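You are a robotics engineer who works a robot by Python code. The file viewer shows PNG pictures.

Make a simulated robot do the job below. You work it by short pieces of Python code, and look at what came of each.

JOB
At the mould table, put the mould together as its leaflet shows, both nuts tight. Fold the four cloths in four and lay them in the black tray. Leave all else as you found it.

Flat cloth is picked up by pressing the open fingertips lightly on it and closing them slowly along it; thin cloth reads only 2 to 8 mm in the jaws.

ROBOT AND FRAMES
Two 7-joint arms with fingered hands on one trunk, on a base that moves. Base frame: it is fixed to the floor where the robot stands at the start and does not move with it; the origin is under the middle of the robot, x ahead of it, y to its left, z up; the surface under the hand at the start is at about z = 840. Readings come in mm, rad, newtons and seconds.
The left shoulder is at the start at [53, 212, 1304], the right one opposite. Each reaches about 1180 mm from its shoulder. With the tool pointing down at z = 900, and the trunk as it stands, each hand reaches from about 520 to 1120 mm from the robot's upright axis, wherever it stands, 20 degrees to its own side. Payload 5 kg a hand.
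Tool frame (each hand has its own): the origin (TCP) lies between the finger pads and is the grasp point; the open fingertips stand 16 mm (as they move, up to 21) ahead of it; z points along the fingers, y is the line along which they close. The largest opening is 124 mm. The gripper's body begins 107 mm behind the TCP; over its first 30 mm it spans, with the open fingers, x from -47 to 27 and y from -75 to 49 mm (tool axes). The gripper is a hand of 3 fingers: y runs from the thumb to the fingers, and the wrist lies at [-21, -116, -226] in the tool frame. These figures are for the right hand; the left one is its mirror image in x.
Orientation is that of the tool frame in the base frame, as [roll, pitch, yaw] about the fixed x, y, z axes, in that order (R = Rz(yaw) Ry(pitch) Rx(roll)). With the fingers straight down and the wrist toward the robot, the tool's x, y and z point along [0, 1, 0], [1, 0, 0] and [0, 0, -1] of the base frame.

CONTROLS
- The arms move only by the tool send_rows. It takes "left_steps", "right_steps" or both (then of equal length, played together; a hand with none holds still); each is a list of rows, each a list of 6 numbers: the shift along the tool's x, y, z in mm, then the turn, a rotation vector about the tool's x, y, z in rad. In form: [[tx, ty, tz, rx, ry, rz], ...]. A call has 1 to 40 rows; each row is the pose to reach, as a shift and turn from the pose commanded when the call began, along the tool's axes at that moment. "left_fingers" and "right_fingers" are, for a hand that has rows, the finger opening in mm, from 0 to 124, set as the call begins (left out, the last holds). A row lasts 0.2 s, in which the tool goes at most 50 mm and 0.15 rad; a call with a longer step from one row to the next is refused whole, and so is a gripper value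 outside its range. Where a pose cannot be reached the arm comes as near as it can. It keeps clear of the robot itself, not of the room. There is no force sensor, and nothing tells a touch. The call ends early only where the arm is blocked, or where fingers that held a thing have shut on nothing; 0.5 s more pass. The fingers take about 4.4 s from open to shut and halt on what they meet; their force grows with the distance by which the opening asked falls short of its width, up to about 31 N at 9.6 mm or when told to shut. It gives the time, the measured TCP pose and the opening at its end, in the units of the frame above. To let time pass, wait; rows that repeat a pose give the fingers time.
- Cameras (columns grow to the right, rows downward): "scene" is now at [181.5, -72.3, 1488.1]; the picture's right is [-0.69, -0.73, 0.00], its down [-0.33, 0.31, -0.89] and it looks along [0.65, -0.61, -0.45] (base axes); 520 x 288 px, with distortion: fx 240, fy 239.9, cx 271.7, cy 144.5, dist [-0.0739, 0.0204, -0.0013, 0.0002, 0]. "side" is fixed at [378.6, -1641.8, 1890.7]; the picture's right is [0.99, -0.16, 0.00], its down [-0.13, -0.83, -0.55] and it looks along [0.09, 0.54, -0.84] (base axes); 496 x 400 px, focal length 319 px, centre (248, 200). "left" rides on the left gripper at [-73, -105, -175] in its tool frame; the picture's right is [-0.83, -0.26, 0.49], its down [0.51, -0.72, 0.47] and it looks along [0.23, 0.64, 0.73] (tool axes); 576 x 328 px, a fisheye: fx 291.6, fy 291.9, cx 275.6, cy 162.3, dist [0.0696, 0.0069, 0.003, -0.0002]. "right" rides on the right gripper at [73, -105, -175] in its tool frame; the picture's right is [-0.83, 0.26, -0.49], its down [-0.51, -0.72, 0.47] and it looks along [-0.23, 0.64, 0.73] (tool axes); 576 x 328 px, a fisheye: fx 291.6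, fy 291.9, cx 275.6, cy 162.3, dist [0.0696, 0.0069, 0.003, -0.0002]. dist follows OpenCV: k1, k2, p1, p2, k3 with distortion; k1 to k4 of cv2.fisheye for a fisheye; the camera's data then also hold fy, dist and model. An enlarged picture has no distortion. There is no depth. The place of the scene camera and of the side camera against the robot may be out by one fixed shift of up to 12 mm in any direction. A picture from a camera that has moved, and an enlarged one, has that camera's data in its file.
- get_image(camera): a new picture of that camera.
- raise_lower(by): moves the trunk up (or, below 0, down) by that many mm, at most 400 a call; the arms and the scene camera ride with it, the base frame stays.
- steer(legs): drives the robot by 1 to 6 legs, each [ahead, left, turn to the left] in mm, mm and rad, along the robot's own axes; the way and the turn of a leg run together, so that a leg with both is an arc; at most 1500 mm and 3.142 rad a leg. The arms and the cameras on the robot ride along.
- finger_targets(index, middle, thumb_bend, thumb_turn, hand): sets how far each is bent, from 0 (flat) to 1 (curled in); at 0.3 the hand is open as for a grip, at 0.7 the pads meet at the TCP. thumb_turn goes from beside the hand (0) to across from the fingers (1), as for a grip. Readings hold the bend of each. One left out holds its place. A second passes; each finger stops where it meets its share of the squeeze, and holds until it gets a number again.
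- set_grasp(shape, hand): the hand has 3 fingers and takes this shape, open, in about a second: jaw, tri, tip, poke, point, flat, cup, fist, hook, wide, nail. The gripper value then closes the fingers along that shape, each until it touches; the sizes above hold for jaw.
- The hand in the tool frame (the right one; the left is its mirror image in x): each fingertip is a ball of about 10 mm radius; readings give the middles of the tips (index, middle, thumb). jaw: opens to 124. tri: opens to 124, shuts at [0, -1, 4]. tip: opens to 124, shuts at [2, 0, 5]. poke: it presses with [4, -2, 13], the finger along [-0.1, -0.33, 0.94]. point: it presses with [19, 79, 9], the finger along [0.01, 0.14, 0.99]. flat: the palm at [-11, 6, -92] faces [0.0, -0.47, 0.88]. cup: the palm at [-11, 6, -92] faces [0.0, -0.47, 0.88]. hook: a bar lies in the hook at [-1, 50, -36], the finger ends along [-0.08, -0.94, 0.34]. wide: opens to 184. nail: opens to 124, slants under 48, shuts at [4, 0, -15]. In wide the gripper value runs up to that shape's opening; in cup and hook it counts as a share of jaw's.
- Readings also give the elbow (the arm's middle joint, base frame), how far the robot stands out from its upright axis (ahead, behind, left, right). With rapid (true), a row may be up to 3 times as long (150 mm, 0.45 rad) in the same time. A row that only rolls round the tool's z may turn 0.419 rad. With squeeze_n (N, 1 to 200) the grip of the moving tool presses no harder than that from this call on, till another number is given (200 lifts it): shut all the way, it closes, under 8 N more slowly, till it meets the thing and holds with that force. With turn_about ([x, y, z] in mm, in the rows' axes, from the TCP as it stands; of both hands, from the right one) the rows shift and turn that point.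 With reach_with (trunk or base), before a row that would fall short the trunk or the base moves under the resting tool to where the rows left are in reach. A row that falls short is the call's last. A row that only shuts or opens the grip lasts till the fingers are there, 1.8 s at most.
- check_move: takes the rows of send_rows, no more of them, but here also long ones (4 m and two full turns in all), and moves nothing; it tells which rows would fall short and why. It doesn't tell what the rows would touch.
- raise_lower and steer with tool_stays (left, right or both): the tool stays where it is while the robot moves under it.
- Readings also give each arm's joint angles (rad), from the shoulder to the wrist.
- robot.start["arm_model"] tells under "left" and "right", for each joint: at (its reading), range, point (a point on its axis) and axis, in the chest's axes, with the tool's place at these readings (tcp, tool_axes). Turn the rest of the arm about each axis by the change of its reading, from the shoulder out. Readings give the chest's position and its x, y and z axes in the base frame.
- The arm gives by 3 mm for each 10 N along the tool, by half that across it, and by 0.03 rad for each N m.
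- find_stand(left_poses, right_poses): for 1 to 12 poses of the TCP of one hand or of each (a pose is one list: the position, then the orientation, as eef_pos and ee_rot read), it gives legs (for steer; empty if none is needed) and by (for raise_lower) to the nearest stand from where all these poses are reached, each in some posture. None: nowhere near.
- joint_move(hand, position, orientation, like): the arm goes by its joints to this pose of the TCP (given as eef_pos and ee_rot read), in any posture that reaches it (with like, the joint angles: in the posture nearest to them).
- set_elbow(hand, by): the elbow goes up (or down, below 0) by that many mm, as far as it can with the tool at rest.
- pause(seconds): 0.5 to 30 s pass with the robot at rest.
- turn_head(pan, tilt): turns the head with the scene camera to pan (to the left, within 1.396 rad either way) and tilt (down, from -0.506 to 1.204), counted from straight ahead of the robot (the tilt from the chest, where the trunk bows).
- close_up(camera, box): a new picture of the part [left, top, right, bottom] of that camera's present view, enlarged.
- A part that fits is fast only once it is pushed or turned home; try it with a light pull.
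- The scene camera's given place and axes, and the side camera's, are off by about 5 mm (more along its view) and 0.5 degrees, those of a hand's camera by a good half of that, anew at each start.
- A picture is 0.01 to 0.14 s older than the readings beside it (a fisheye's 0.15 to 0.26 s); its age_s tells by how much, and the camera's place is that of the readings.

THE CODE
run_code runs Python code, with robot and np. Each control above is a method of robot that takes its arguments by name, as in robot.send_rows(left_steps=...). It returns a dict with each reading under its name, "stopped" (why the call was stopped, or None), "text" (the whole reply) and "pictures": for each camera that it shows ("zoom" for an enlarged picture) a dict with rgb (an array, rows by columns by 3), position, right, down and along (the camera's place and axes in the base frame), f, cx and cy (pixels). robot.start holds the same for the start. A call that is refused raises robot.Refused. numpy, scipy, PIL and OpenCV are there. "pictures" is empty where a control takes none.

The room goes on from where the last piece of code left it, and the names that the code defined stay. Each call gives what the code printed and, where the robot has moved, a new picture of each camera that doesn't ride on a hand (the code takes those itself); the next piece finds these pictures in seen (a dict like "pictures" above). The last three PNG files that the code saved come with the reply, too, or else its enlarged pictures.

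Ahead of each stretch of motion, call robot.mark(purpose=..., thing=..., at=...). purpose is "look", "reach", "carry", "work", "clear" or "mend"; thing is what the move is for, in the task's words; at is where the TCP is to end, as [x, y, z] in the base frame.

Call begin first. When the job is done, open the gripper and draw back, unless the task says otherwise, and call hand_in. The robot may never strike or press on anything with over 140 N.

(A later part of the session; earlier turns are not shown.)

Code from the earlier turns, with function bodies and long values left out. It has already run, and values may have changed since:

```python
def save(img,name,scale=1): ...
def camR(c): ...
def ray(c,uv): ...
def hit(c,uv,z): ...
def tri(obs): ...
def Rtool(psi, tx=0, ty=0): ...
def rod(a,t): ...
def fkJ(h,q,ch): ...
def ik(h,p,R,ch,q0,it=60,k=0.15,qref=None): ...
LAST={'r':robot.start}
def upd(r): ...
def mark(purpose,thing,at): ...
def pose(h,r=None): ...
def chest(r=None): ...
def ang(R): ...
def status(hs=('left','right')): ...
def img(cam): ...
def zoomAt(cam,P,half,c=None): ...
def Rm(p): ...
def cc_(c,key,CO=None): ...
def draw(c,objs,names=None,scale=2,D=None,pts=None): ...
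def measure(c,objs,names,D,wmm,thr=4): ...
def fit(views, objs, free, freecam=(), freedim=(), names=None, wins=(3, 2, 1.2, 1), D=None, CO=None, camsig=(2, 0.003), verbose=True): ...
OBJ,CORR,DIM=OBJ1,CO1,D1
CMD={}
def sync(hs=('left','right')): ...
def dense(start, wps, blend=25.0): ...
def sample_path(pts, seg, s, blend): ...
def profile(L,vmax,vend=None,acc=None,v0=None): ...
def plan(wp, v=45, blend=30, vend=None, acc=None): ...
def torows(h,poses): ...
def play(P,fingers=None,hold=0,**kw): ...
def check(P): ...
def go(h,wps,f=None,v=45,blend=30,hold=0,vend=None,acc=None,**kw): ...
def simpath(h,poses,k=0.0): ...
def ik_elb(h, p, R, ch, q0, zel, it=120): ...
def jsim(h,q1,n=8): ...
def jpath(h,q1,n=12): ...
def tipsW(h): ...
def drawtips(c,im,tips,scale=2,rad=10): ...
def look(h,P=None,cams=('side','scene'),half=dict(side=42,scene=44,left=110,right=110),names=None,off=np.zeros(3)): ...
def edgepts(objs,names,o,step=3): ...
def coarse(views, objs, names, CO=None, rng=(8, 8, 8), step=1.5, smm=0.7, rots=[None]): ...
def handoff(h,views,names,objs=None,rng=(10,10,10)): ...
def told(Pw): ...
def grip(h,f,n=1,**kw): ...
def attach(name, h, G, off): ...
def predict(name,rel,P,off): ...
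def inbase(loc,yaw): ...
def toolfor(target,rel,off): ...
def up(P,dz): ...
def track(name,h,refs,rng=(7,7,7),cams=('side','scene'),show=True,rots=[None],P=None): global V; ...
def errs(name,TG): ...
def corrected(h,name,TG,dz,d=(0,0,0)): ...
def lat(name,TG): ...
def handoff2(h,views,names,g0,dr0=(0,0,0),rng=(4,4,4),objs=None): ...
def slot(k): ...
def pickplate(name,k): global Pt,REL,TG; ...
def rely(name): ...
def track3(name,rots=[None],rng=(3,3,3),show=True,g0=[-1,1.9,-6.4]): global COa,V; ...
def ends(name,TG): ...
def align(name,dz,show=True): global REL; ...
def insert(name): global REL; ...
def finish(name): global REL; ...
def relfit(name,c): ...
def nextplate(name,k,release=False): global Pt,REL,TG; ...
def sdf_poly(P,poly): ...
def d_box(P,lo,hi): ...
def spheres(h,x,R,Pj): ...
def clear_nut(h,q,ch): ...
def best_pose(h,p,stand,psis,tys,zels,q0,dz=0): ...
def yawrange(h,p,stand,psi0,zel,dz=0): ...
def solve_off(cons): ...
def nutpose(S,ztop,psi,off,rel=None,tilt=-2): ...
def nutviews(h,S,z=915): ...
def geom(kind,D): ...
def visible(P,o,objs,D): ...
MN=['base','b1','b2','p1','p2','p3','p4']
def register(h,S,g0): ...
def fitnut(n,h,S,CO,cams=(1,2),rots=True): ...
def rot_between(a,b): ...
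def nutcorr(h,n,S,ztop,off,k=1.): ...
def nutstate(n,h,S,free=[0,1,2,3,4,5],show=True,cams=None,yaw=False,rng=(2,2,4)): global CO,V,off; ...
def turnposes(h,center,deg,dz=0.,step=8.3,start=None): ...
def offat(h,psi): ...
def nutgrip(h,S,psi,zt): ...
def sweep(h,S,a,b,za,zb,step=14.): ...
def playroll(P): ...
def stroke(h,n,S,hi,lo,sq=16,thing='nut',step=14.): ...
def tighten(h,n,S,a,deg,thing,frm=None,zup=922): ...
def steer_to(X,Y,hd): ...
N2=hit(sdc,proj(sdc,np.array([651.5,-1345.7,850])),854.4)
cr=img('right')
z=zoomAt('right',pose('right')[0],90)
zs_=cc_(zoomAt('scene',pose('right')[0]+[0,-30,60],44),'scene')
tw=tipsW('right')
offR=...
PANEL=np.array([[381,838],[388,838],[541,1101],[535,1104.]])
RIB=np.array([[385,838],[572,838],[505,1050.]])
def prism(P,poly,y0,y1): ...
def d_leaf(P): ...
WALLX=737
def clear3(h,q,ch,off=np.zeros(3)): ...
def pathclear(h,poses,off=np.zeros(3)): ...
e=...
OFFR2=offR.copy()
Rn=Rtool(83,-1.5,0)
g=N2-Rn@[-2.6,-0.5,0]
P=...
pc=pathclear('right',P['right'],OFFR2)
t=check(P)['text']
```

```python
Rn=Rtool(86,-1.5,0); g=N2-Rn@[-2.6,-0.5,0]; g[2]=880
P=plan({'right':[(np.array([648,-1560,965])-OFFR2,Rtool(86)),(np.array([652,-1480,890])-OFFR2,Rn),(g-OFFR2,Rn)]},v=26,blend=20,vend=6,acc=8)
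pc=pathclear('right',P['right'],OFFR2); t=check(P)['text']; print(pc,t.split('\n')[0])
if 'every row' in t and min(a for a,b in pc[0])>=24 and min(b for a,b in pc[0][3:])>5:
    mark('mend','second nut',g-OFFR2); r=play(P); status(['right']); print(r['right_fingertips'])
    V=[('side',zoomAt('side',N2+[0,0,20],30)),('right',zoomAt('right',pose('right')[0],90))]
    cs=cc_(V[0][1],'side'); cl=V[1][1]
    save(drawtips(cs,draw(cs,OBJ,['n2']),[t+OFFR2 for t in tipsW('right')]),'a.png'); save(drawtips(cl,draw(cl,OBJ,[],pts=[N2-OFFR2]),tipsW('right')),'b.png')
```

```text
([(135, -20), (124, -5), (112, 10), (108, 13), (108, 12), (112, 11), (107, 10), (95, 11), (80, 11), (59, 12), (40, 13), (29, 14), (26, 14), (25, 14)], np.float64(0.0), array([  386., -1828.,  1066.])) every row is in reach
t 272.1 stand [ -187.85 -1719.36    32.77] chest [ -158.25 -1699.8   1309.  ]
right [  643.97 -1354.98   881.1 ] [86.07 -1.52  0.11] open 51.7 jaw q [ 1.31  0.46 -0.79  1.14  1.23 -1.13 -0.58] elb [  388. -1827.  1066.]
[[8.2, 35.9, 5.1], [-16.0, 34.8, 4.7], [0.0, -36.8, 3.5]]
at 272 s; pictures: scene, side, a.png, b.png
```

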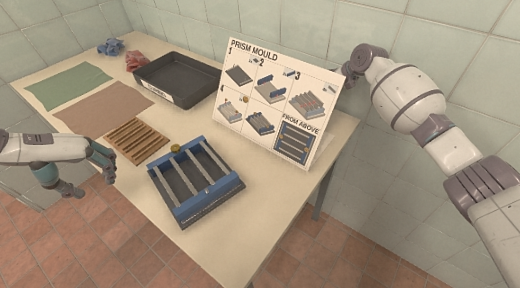

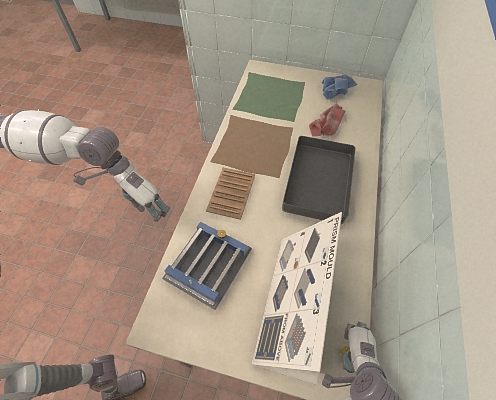

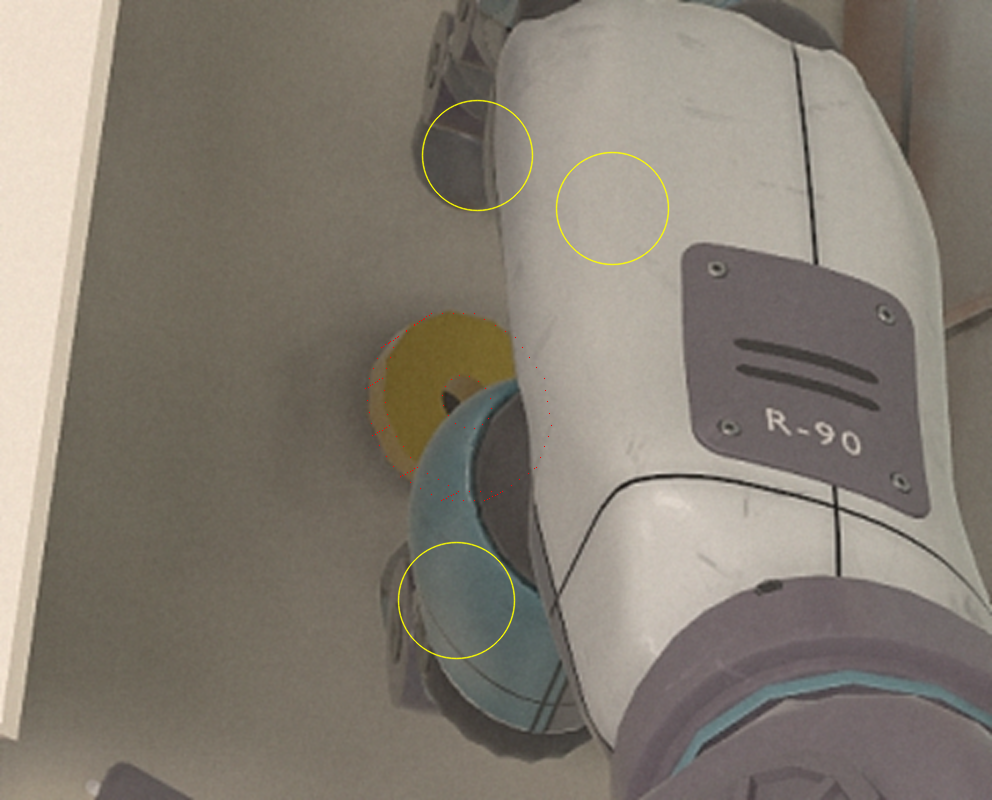

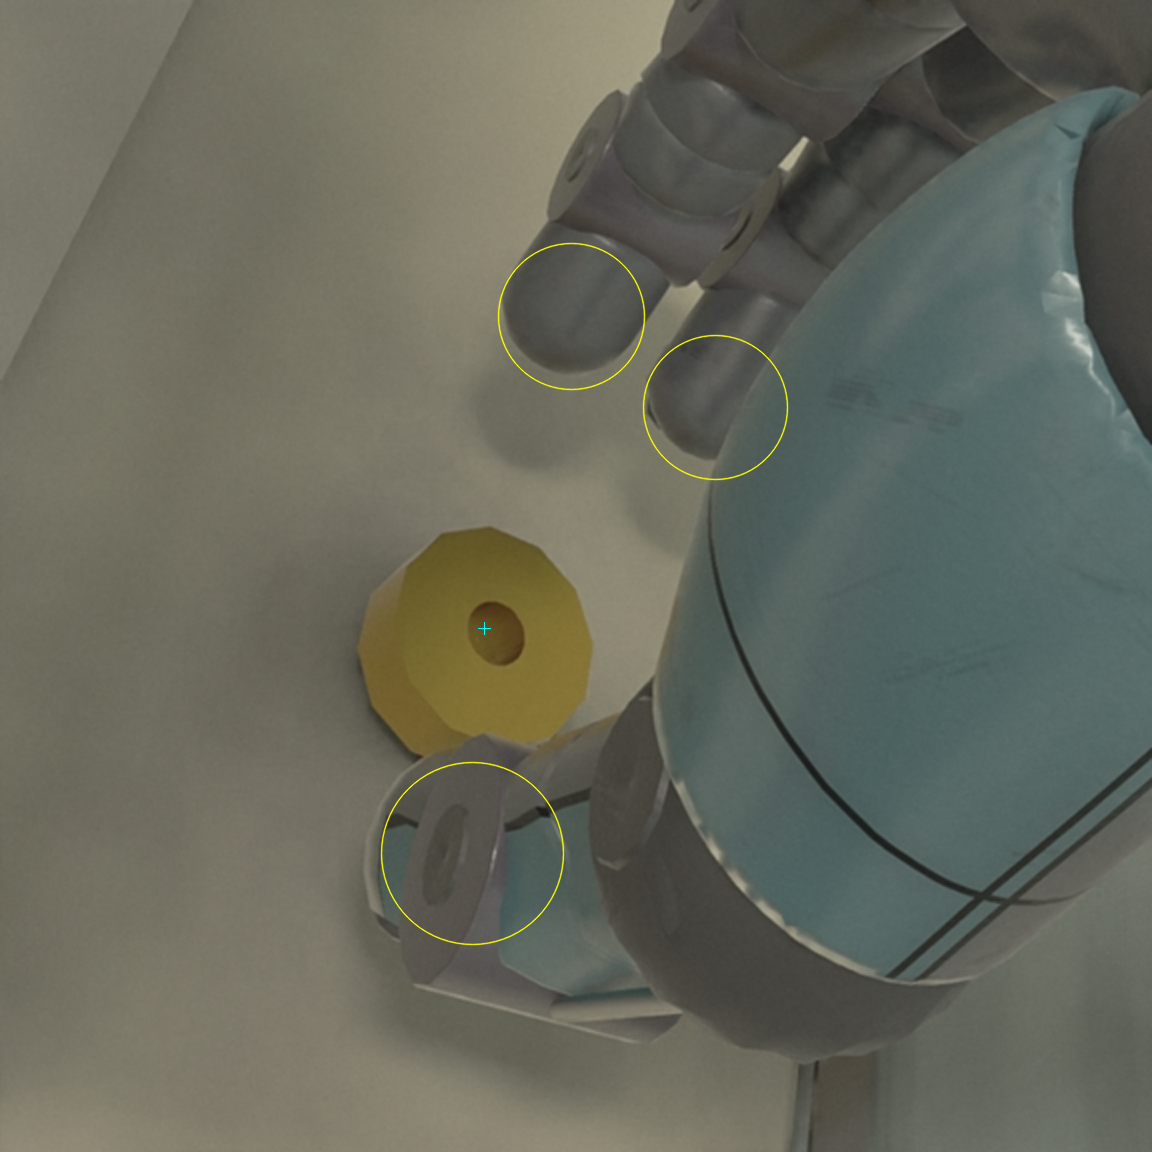

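```python
offR,e=solve_off([(cs['position'],ray(cs,(468/2,154/2))[0],tipsW('right')[0],1),(cl['position'],ray(cl,(496/2,633/2))[0],N2,-1)]); print(offR,e)
OFFR2=np.array([offR[0],offR[1],offR[2]]); assert np.linalg.norm(offR-[5,9,-2])<6
sync(['right']); g[2]=853.2
mark('reach','second nut',g-OFFR2)
r=go('right',[(g-OFFR2,Rn)],f=42,v=8,acc=4); status(['right']); print(CMD['right'][0])
if not r.get('stopped'):
    z=zoomAt('right',pose('right')[0],60); save(z['rgb'],'a.png',1.5)
    r=grip('right',0,squeeze_n=14); G0=pose('right')
    mark('carry','second nut',[139,-1280,935])
    r=go('right',[up(CMD['right'],25)],v=9,acc=5); print(r['right_opening'],r['right_fingertips'])
    z=zoomAt('right',pose('right')[0],60); save(z['rgb'],'b.png',1.5)
```

```text
[ 3.63  8.63 -1.8 ] [0.22, 0.22]
t 273.5 stand [ -187.85 -1719.36    32.77] chest [ -158.16 -1699.76  1309.  ]
right [  643.84 -1354.71   854.8 ] [86.07 -1.52  0.11] open 41.6 jaw q [ 1.29  0.45 -0.78  1.11  1.22 -1.1  -0.61] elb [  382. -1824.  1056.]
[  644.26 -1354.55   855.  ]
opening 21.4 [[8.3, 16.6, 4.1], [-15.9, 18.9, 4.6], [1.1, -22.0, 3.1]]
20.4 [[8.1, 16.9, 4.2], [-15.9, 18.9, 4.6], [1.1, -22.0, 3.1]]
at 277 s; pictures: scene, side, a.png, b.png
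```

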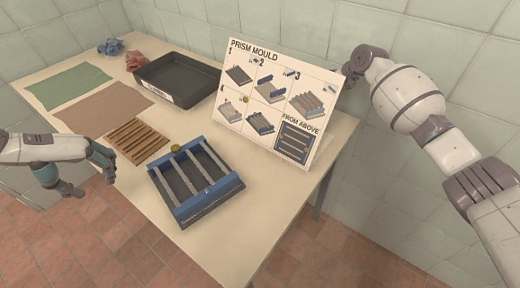

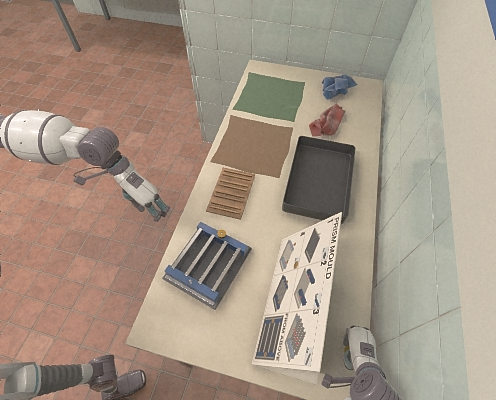

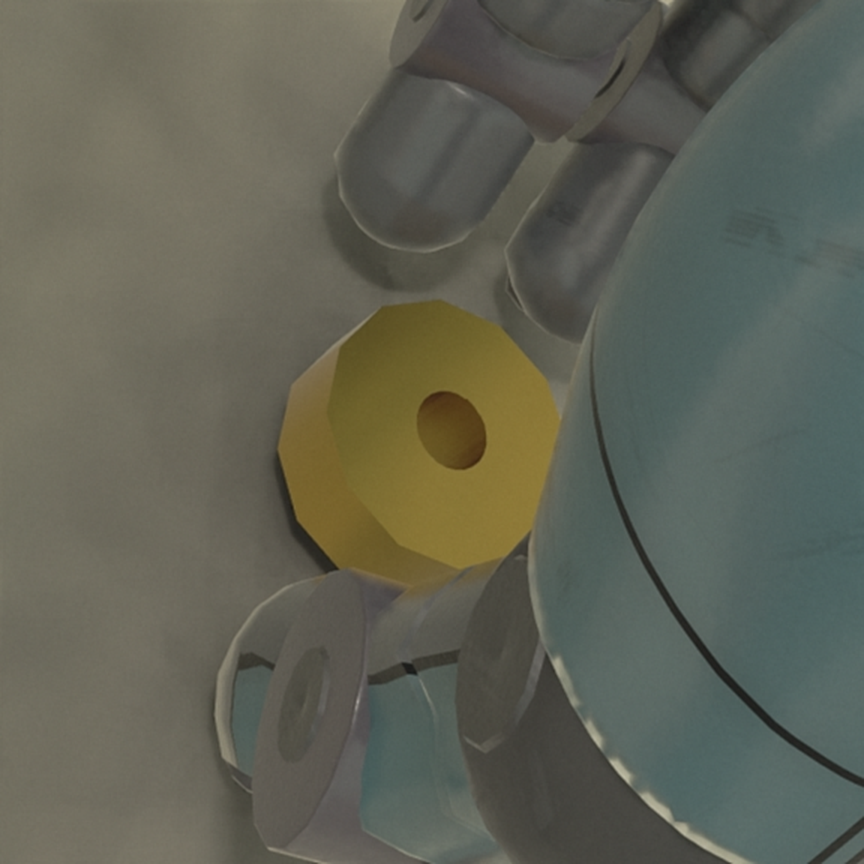

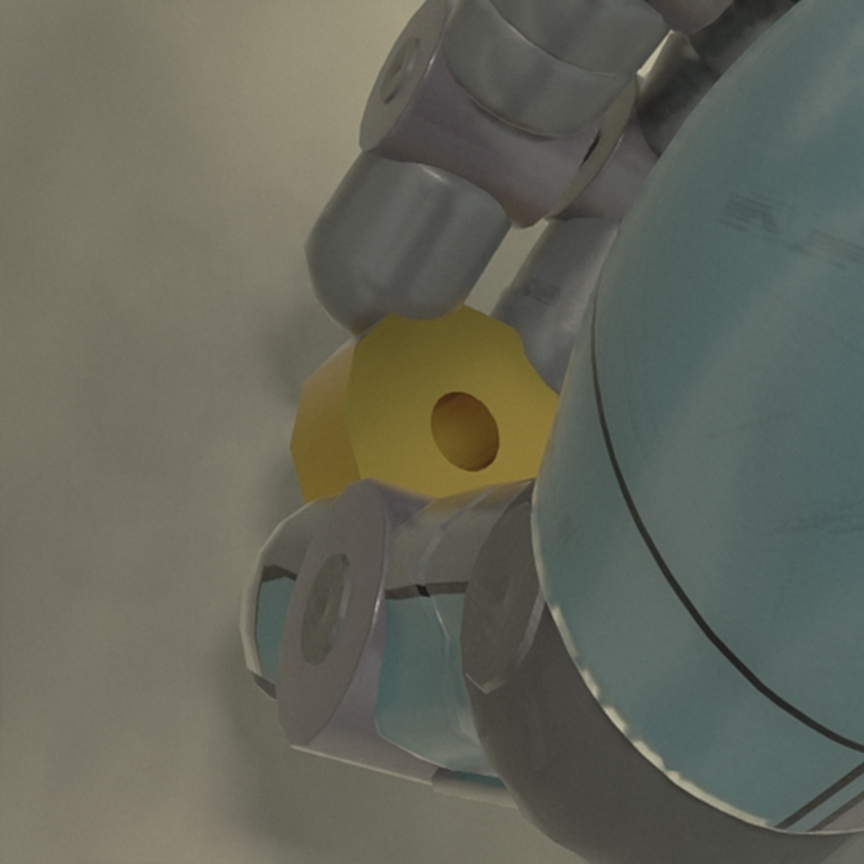

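```python
REL=(np.array([-3.2,-0.6,-1.8]),G0[1].T)
OFFM=np.array([3,7.5,-2.]); SR=OBJ['base'][1][:3]+Rm(OBJ['base'][1])@[0,-95,0]
def carry2(psi0):
    p0=CMD['right'][0]
    return [(p0+[0,-150,12],Rn),(np.array([610,-1600,920]),Rtool(90,-1.5)),(np.array([400,-1560,965]),Rtool(115,-1.5)),nutpose(SR,965,(psi0+150)/2,OFFM,tilt=-1.5),nutpose(SR,945,psi0,OFFM,tilt=-1.5),nutpose(SR,925,psi0,OFFM,tilt=-1.5)]
for psi0 in(225,255):
    P=plan({'right':carry2(psi0)},v=42,blend=25,vend=6,acc=10); pc=pathclear('right',P['right'],OFFM); print(min(a for a,b in pc[0]),min(b for a,b in pc[0]),pc[1:],len(P['right']))
    P2={'right':P['right']+[nutpose(SR,912,a,OFFM) for a in np.arange(psi0,5,-20)]+[nutpose(SR,912,a,OFFM) for a in np.arange(20,290,20)]}
    print(psi0,check(P2)['text'].split('\n')[0],len(P2['right']))
    o=simpath('right',P2['right']); 
    for (q,e,Pj),(p,R) in list(zip(o,P2['right']))[len(P['right'])-1::3]: print('  ',round(ang(R)[0]),q.round(2),round(e),Pj[3].round(),clear3('right',q,chest()))
```

```text
27 15 (np.float64(0.5), array([  319., -1614.,  1088.])) 31
225 every row is in reach 56
   -135 [ 1.45  0.02 -1.3   1.45  1.71 -1.99 -1.83] 0 [  319. -1614.  1088.] (161, 356)
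   -175 [ 1.34  0.16 -1.18  1.6   1.64 -1.66 -1.29] 0 [  334. -1686.  1045.] (129, 341)
   125 [ 1.2   0.34 -1.13  1.95  1.12 -1.26 -0.26] 0 [  336. -1785.  1001.] (166, 339)
   65 [ 1.03  0.23 -1.14  2.13  0.28 -1.63  0.78] 0 [  269. -1767.   938.] (227, 406)
   20 [ 0.88 -0.03 -1.1   2.02 -0.24 -2.    1.17] 51 [  158. -1695.   895.] (215, 517)
   80 [ 0.99  0.25 -1.06  2.12  0.44 -1.51  0.49] 0 [  264. -1783.   931.] (223, 411)
   140 [ 1.23  0.31 -1.13  1.87  1.31 -1.32 -0.56] 0 [  340. -1767.  1011.] (149, 335)
   -160 [ 1.41  0.11 -1.26  1.52  1.72 -1.76 -1.51] 0 [  335. -1657.  1069.] (135, 340)
   -100 [ 1.68 -0.06 -1.64  1.42  1.78 -2.   -2.38] 3 [  323. -1564.  1181.] (188, 352)
27 15 (np.float64(1.3), array([  328., -1570.,  1181.])) 35
255 every row is in reach 62
   -105 [ 1.68 -0.05 -1.61  1.44  1.81 -1.99 -2.29] 0 [  328. -1570.  1181.] (187, 347)
   -145 [ 1.6   0.08 -1.5   1.46  1.9  -1.72 -1.76] 0 [  356. -1626.  1145.] (150, 319)
   155 [ 1.53  0.34 -1.45  1.78  1.67 -1.13 -0.83] 0 [  399. -1742.  1123.] (137, 276)
   95 [ 1.47  0.41 -1.49  2.09  0.77 -1.1   0.62] 0 [  400. -1783.  1101.] (197, 275)
   35 [ 1.3   0.18 -1.43  2.08  0.3  -1.9   1.5 ] 0 [  324. -1700.  1022.] (212, 351)
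   40 [ 1.49  0.21 -1.59  2.1   0.45 -1.77  1.63] 0 [  368. -1691.  1097.] (214, 307)
   100 [ 1.7   0.41 -1.72  2.07  0.85 -0.89  0.68] 0 [  428. -1765.  1192.] (196, 247)
   160 [ 1.83  0.3  -1.8   1.74  2.   -0.89 -1.02] 0 [  421. -1709.  1243.] (148, 254)
   -140 [ 1.8   0.05 -1.77  1.45  2.11 -1.57 -1.92] 0 [  365. -1601.  1232.] (174, 310)
   -80 [ 1.88 -0.13 -1.87  1.48  1.83 -1.89 -2.69] 0 [  314. -1533.  1264.] (223, 361)
at 277 s; pictures: scene, side
```

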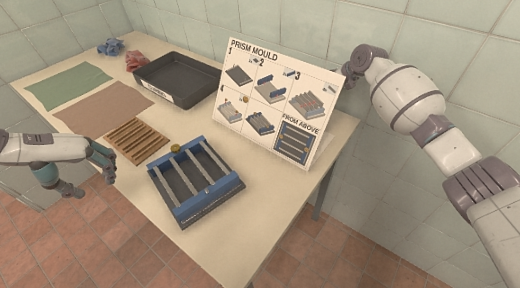

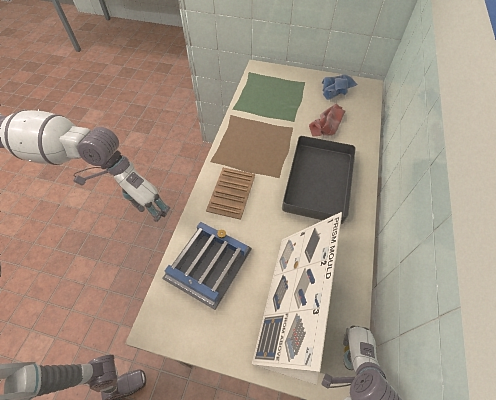

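```python
psi0=235
W=carry2(psi0); P=plan({'right':W},v=42,blend=25,vend=6,acc=10); t=check(P)['text']; assert 'every row' in t
mark('carry','second nut',W[-1][0]); r=play(P); assert not r.get('stopped')
r=upd(robot.turn_head(pan=0.35,tilt=0.95)); status(['right']); print(r['right_fingertips'])
OBJ['n2'][1]=np.r_[predict('n2',REL,pose('right'),OFFM)[:3],0,0,0]
V=nutviews('right',SR)
for i,(k,c) in enumerate(V): save(draw(cc_(c,k) if k!='right' else c,OBJ,names=None if k!='right' else []),'abc'[i]+'.png')
```

```text
t 284.7 stand [ -187.85 -1719.36    32.77] chest [ -158.59 -1700.28  1310.1 ]
right [  138.24 -1288.05   925.5 ] [-125.36   -1.12   -0.11] open 20.2 jaw q [ 1.71  0.01 -1.62  1.44  1.94 -1.81 -2.04] elb [  347. -1590.  1194.]
[[8.2, 15.8, 4.0], [-16.1, 19.0, 4.3], [-1.1, -22.3, 3.4]]
at 285 s; pictures: scene, side, a.png, b.png, c.png
```

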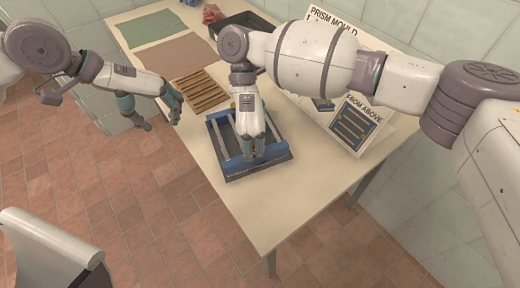

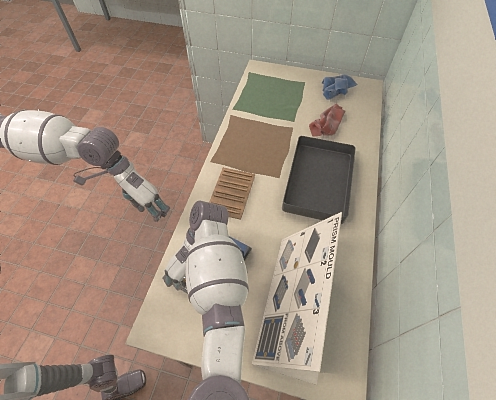

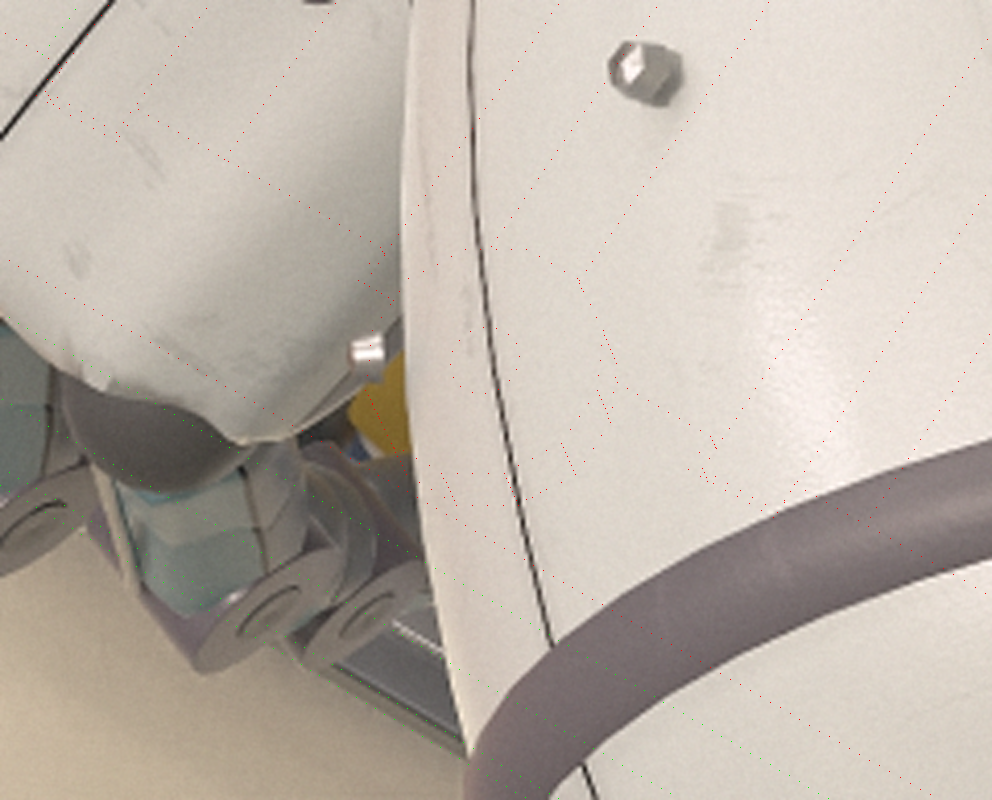

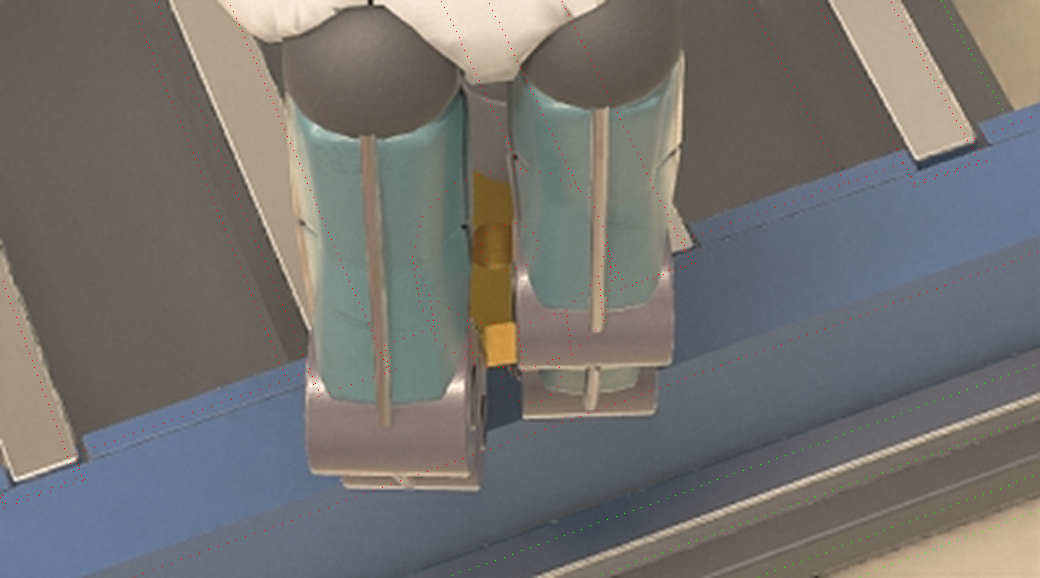

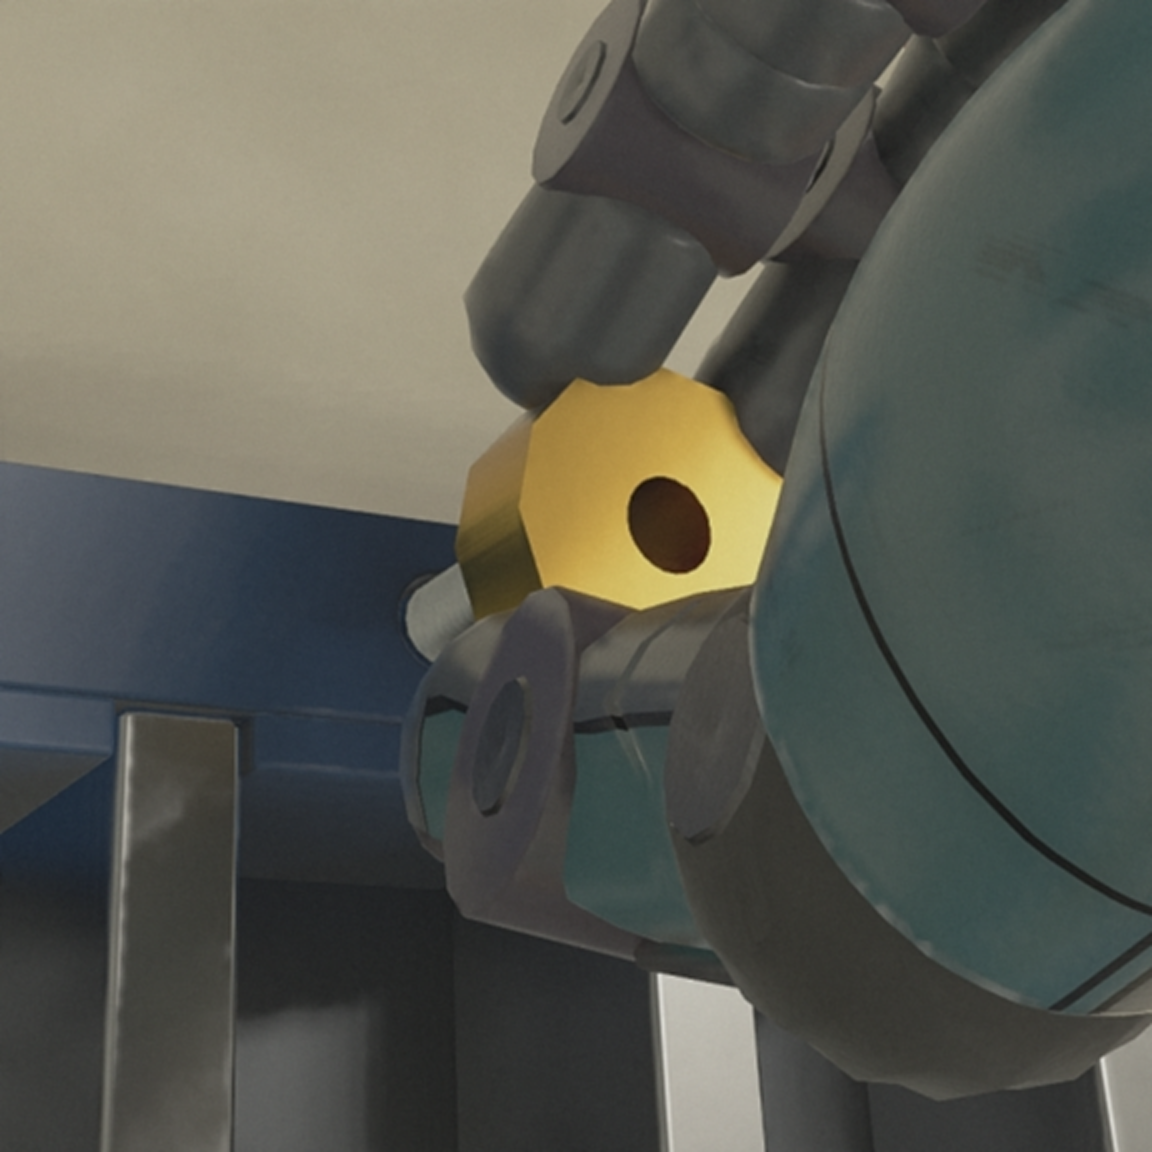

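```python
def register(h,S,g0,srng=(6,6,0)):
    Pm=OBJ['base'][1][:3]*.4+np.array(S)*.6+[0,0,35]
    Vs=[('scene',zoomAt('scene',Pm,60,cc_(img('scene'),'scene')))]
    CO={k:v.copy() for k,v in CORR.items()}; s,g,_=coarse(Vs,OBJ,MN,CO,srng,step=1); CO['scene'][:3]+=camR(Vs[0][1]).T@(-g)
    _,CO,_=fit(Vs,OBJ,{},freecam=['scene'],names=MN,wins=(1.5,1,.8),camsig=(1.5,.002),CO=CO)
    c=img(h); VL=[(h,zoomAt(h,np.array([S[0],S[1],890])-g0,110,c)),(h,c)]
    off,dr,COl=handoff2(h,VL,MN,g0,[0,0,0],rng=(6,6,6)); CO[h]=COl[h]; print('off',off,dr,'scene',g)
    return CO,off,VL,Vs
CO,off,VL,Vs=register('right',SR,OFFM)
Pn_,e=tri([(cc_(V[1][1],'scene',CO),(494/2,245/2)),(cc_(V[2][1],'right',CO),(669/2,525/2))]); print(Pn_,e,Pn_-[SR[0],SR[1],923.4]); OBJ['n2'][1][:3]=Pn_
s,g,ro=coarse([V[2]],OBJ,['n2'],CO,(0,0,0),smm=.4,rots=[np.array([y,0,0]) for y in np.arange(-15,15,2.)]); OBJ['n2'][1][3:]+=ro
ob,_,_=fit(V[2:],OBJ,{'n2':[3,4,5]},names=['n2'],wins=(1.2,.8,.5),CO=CO); OBJ['n2']=ob['n2']; print(OBJ['n2'][1],np.degrees(Rm(OBJ['n2'][1])[:2,2]))
print('rel',pose('right')[1].T@(Pn_-off-pose('right')[0]))
save(draw(cc_(Vs[0][1],'scene',CO),OBJ),'a.png'); save(draw(cc_(VL[0][1],'right',CO),OBJ,scale=1.5),'b.png'); save(draw(cc_(V[2][1],'right',CO),OBJ,scale=1.5),'c.png')
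```

```text
n 1198 median 0.18 inl 0.8
score 10.06 [ 2. -2.  2.]
n 816 median 0.25 inl 0.76
off [ 1.39  8.98 -3.6 ] [ 0.44 -0.07  0.09] scene [2. 3. 0.]
[  134.79 -1278.04   923.56] [0.51 0.51] [-4.69  1.66  0.16]
n 47 median 0.27 inl 1.0
[  134.79 -1278.04   923.56    15.09    -3.15     0.51] [-2.91 -1.31]
rel [-4.55  2.   -1.61]
at 285 s; pictures: a.png, b.png, c.png
```

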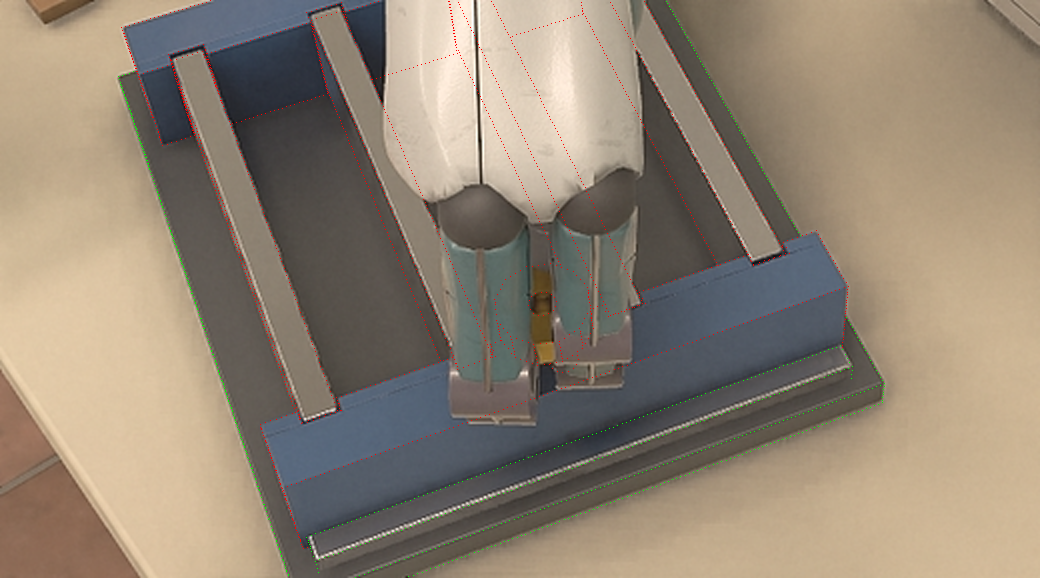

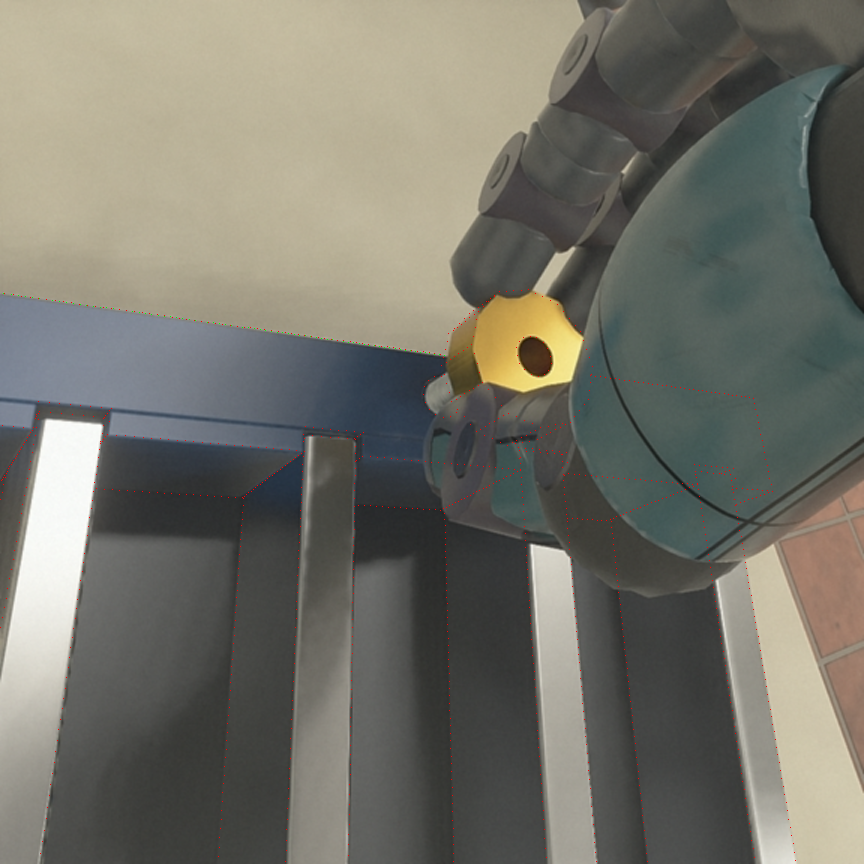

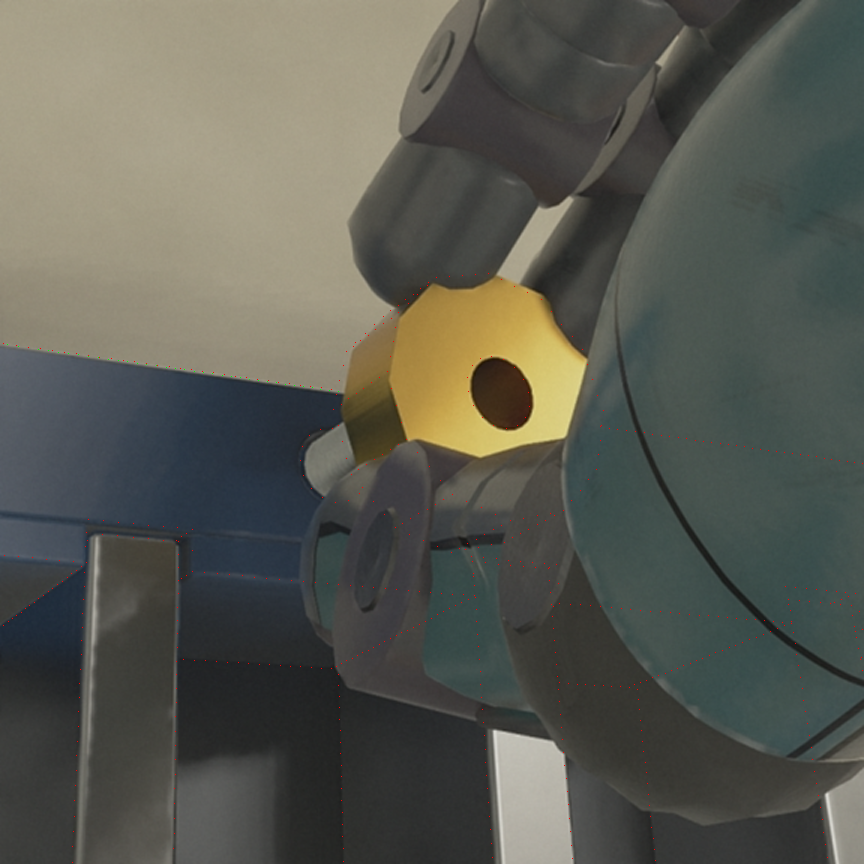

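```python
status()
```

```text
t 284.7 stand [ -187.85 -1719.36    32.77] chest [ -158.59 -1700.28  1310.1 ]
left [  -36.56 -1135.45  1019.6 ] [-12.65  -0.09   0.  ] open 42.0 jaw q [ 2.29  1.84 -2.01  2.3   1.66 -0.94 -0.38] elb [ -582. -1161.  1256.]
right [  138.24 -1288.05   925.5 ] [-125.36   -1.12   -0.11] open 20.2 jaw q [ 1.71  0.01 -1.62  1.44  1.94 -1.81 -2.04] elb [  347. -1590.  1194.]
at 285 s; pictures: none, as the robot has not moved
```

```python
REL=attach('n2','right',pose('right'),off); OFFM=off.copy()
tgt=nutcorr('right','n2',SR,925.5,off,k=.8)
print(tgt[0],ang(tgt[1]),CMD['right'][0],ang(CMD['right'][1]))
mark('carry','second nut',tgt[0])
r=go('right',[tgt],v=8); print(r['stopped'])
OBJ['n2'][1][:]=predict('n2',REL,pose('right'),off)
print(OBJ['n2'][1])
nutstate('n2','right',SR,cams=[1,2])
status(['right'])
```

```text
[  143.35 -1291.26   926.98] [-125.03   -3.7    -1.31] [  138.73 -1289.57   925.22] [-125.    -1.5    0. ]
None
[  140.04 -1280.28   924.12    15.08    -0.63    -0.31]
n 1243 median 0.18 inl 0.8
score 10.17 [ 0. -1. -1.]
n 736 median 0.23 inl 0.71
off [ 0.99  8.95 -3.91] [ 0.6  -0.08 -0.13] scene [2. 3. 0.]
n 83 median 0.13 inl 0.98
n2 [  139.31 -1280.34   923.55    14.41     2.52    -0.21] bottom-stud [-0.68 -0.81  4.56] tilt [2.4 0.8] rel [-4.8   2.19 -1.34]
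t 286.0 stand [ -187.94 -1719.4     32.77] chest [ -158.54 -1700.14  1310.4 ]
right [  143.42 -1290.33   925.9 ] [-125.41   -3.59   -1.09] open 20.0 jaw q [ 1.74  0.01 -1.67  1.41  2.02 -1.79 -2.09] elb [  350. -1588.  1209.]
at 286 s; pictures: scene, side, a.png, b.png, c.png
```

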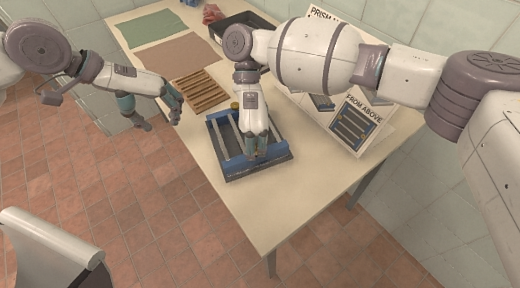

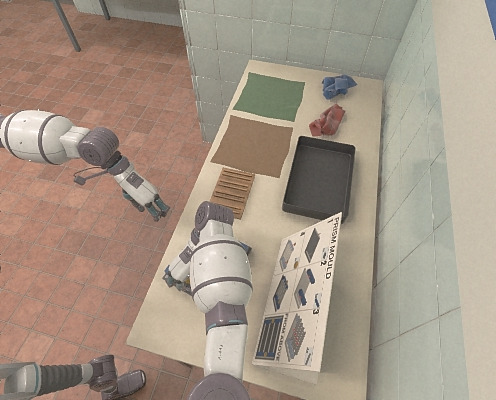

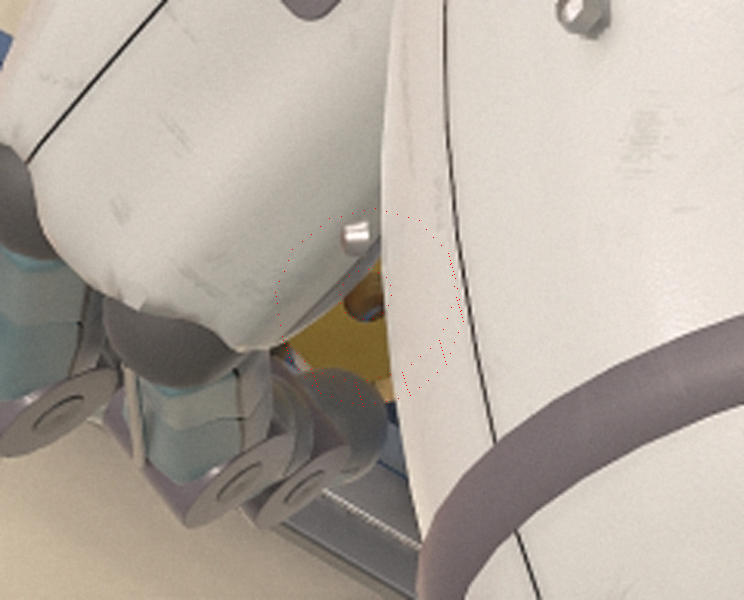

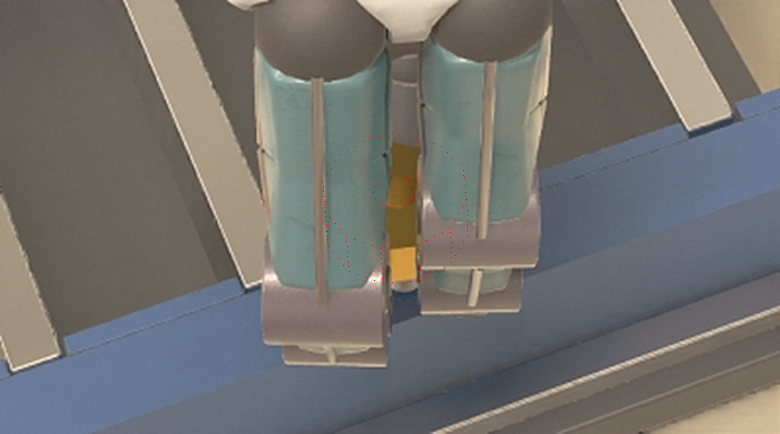

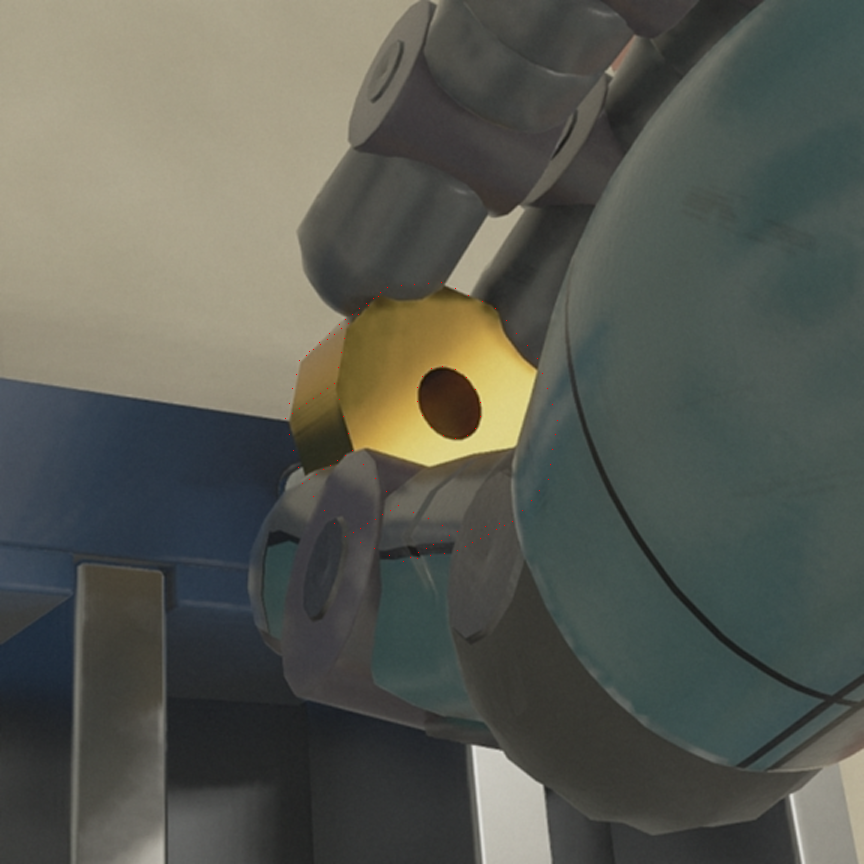

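```python
tgt=nutcorr('right','n2',SR,919.0,off,k=.5)
mark('carry','second nut',tgt[0])
r=go('right',[tgt],v=3); print(r['stopped'],pose('right')[0]-CMD['right'][0])
OBJ['n2'][1][:]=predict('n2',REL,pose('right'),off)
print(OBJ['n2'][1])
nutstate('n2','right',SR,cams=[1,2])
status(['right'])
```

```text
None [-0.    1.22 -0.93]
[  139.74 -1279.39   919.43    15.13    -1.57    -0.36]
n 1208 median 0.18 inl 0.8
score 9.84 [ 0. -1. -1.]
n 712 median 0.27 inl 0.69
off [ 1.09  9.13 -2.95] [ 0.52 -0.11 -0.07] scene [2. 3. 0.]
n 71 median 0.2 inl 0.97
n2 [  139.66 -1279.32   919.84    16.46     0.44    -3.84] bottom-stud [ 0.32 -0.42  0.87] tilt [-0.7  3.8] rel [-4.63  2.17 -1.04]
t 287.3 stand [ -187.94 -1719.4     32.77] chest [ -158.58 -1700.05  1310.4 ]
right [  143.55 -1289.4    921.6 ] [-125.36   -2.9    -0.46] open 20.0 jaw q [ 1.74  0.01 -1.68  1.41  2.   -1.78 -2.08] elb [  348. -1587.  1208.]
at 287 s; pictures: scene, side, a.png, b.png, c.png
```

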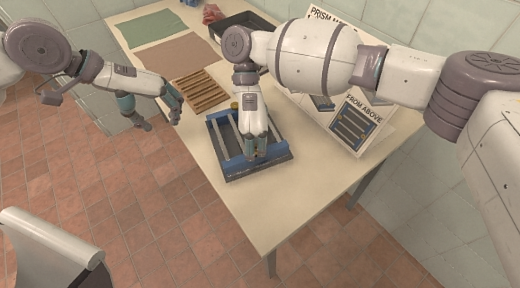

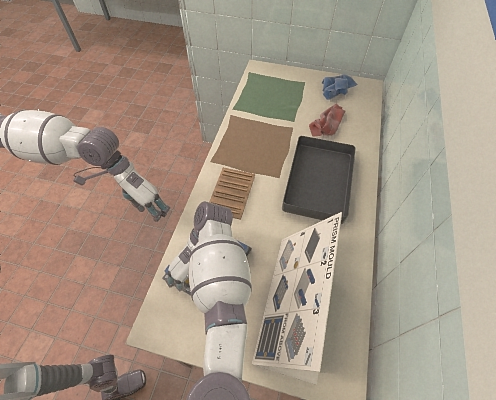

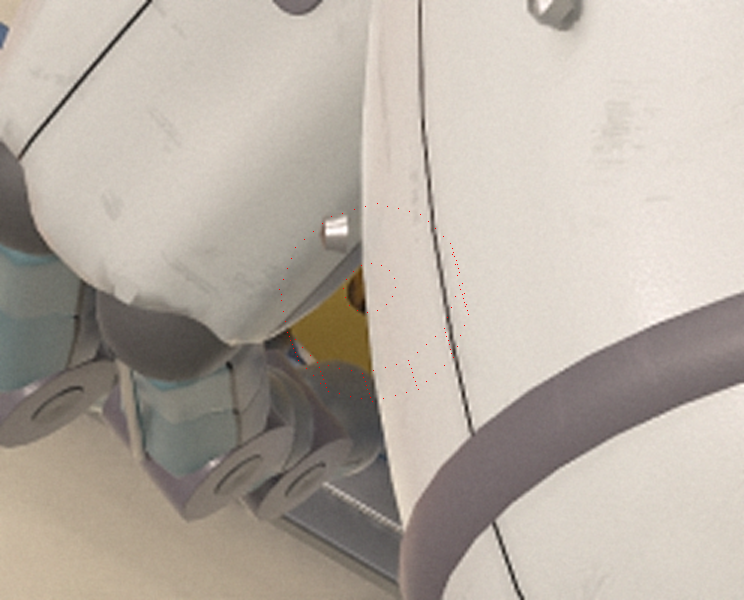

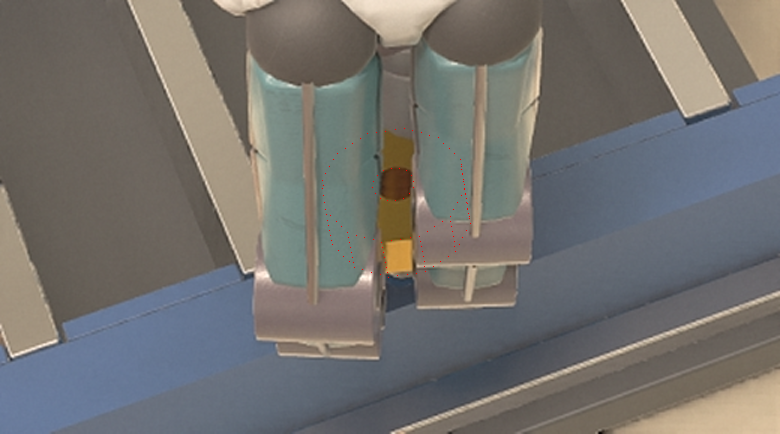

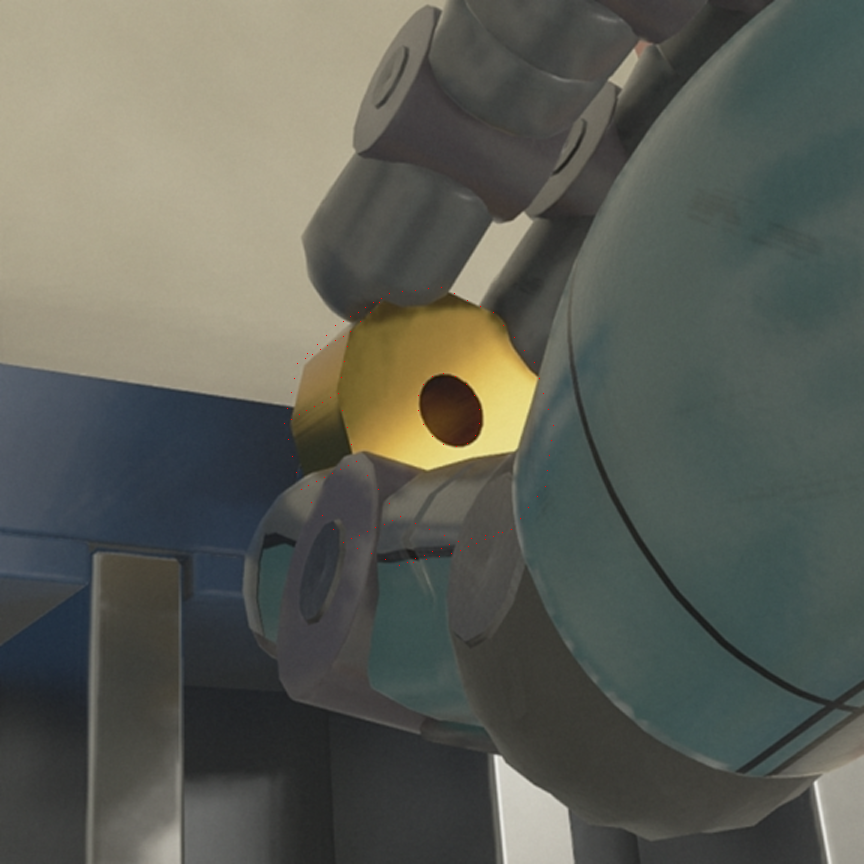

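```python
P0=CMD['right']
mark('carry','second nut',up(P0,-8)[0])
for dz in (-4,-8):
    r=go('right',[up(P0,dz)],v=3); print(dz,r['stopped'],pose('right')[0]-CMD['right'][0],ang(pose('right')[1]),r['right_opening'],r['right_fingertips'])
    if (pose('right')[0]-CMD['right'][0])[2]>0.3: break
OBJ['n2'][1][:]=predict('n2',REL,pose('right'),off)
print(OBJ['n2'][1])
nutstate('n2','right',SR,cams=[1,2])
status(['right'])
```

```text
-4 None [-0.01  1.   -0.73] [-125.36   -2.9    -0.46] 20.0 [[8.6, 17.1, 4.6], [-16.0, 17.9, 4.2], [0.9, -22.2, 2.9]]
-8 None [-0.5   1.11  0.37] [-125.36   -2.78   -0.52] 20.0 [[8.6, 17.1, 4.6], [-16.2, 18.6, 3.4], [0.1, -22.4, 2.5]]
[  139.34 -1279.32   913.7     15.13    -1.62    -0.24]
n 1199 median 0.18 inl 0.8
score 9.39 [ 0. -1. -1.]
n 678 median 0.25 inl 0.73
off [ 1.41  9.21 -2.35] [ 0.35 -0.02 -0.15] scene [2. 3. 0.]
n 86 median 0.16 inl 0.98
n2 [  138.99 -1279.38   913.06    12.73     1.9     -0.28] bottom-stud [-0.86  0.18 -5.93] tilt [1.8 0.7] rel [-5.    2.44 -0.35]
t 288.8 stand [ -187.94 -1719.4     32.77] chest [ -158.76 -1700.13  1310.4 ]
right [  143.05 -1289.51   914.9 ] [-125.36   -2.78   -0.52] open 20.0 jaw q [ 1.73  0.01 -1.68  1.4   1.99 -1.78 -2.08] elb [  348. -1588.  1203.]
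at 289 s; pictures: scene, side, a.png, b.png, c.png
```

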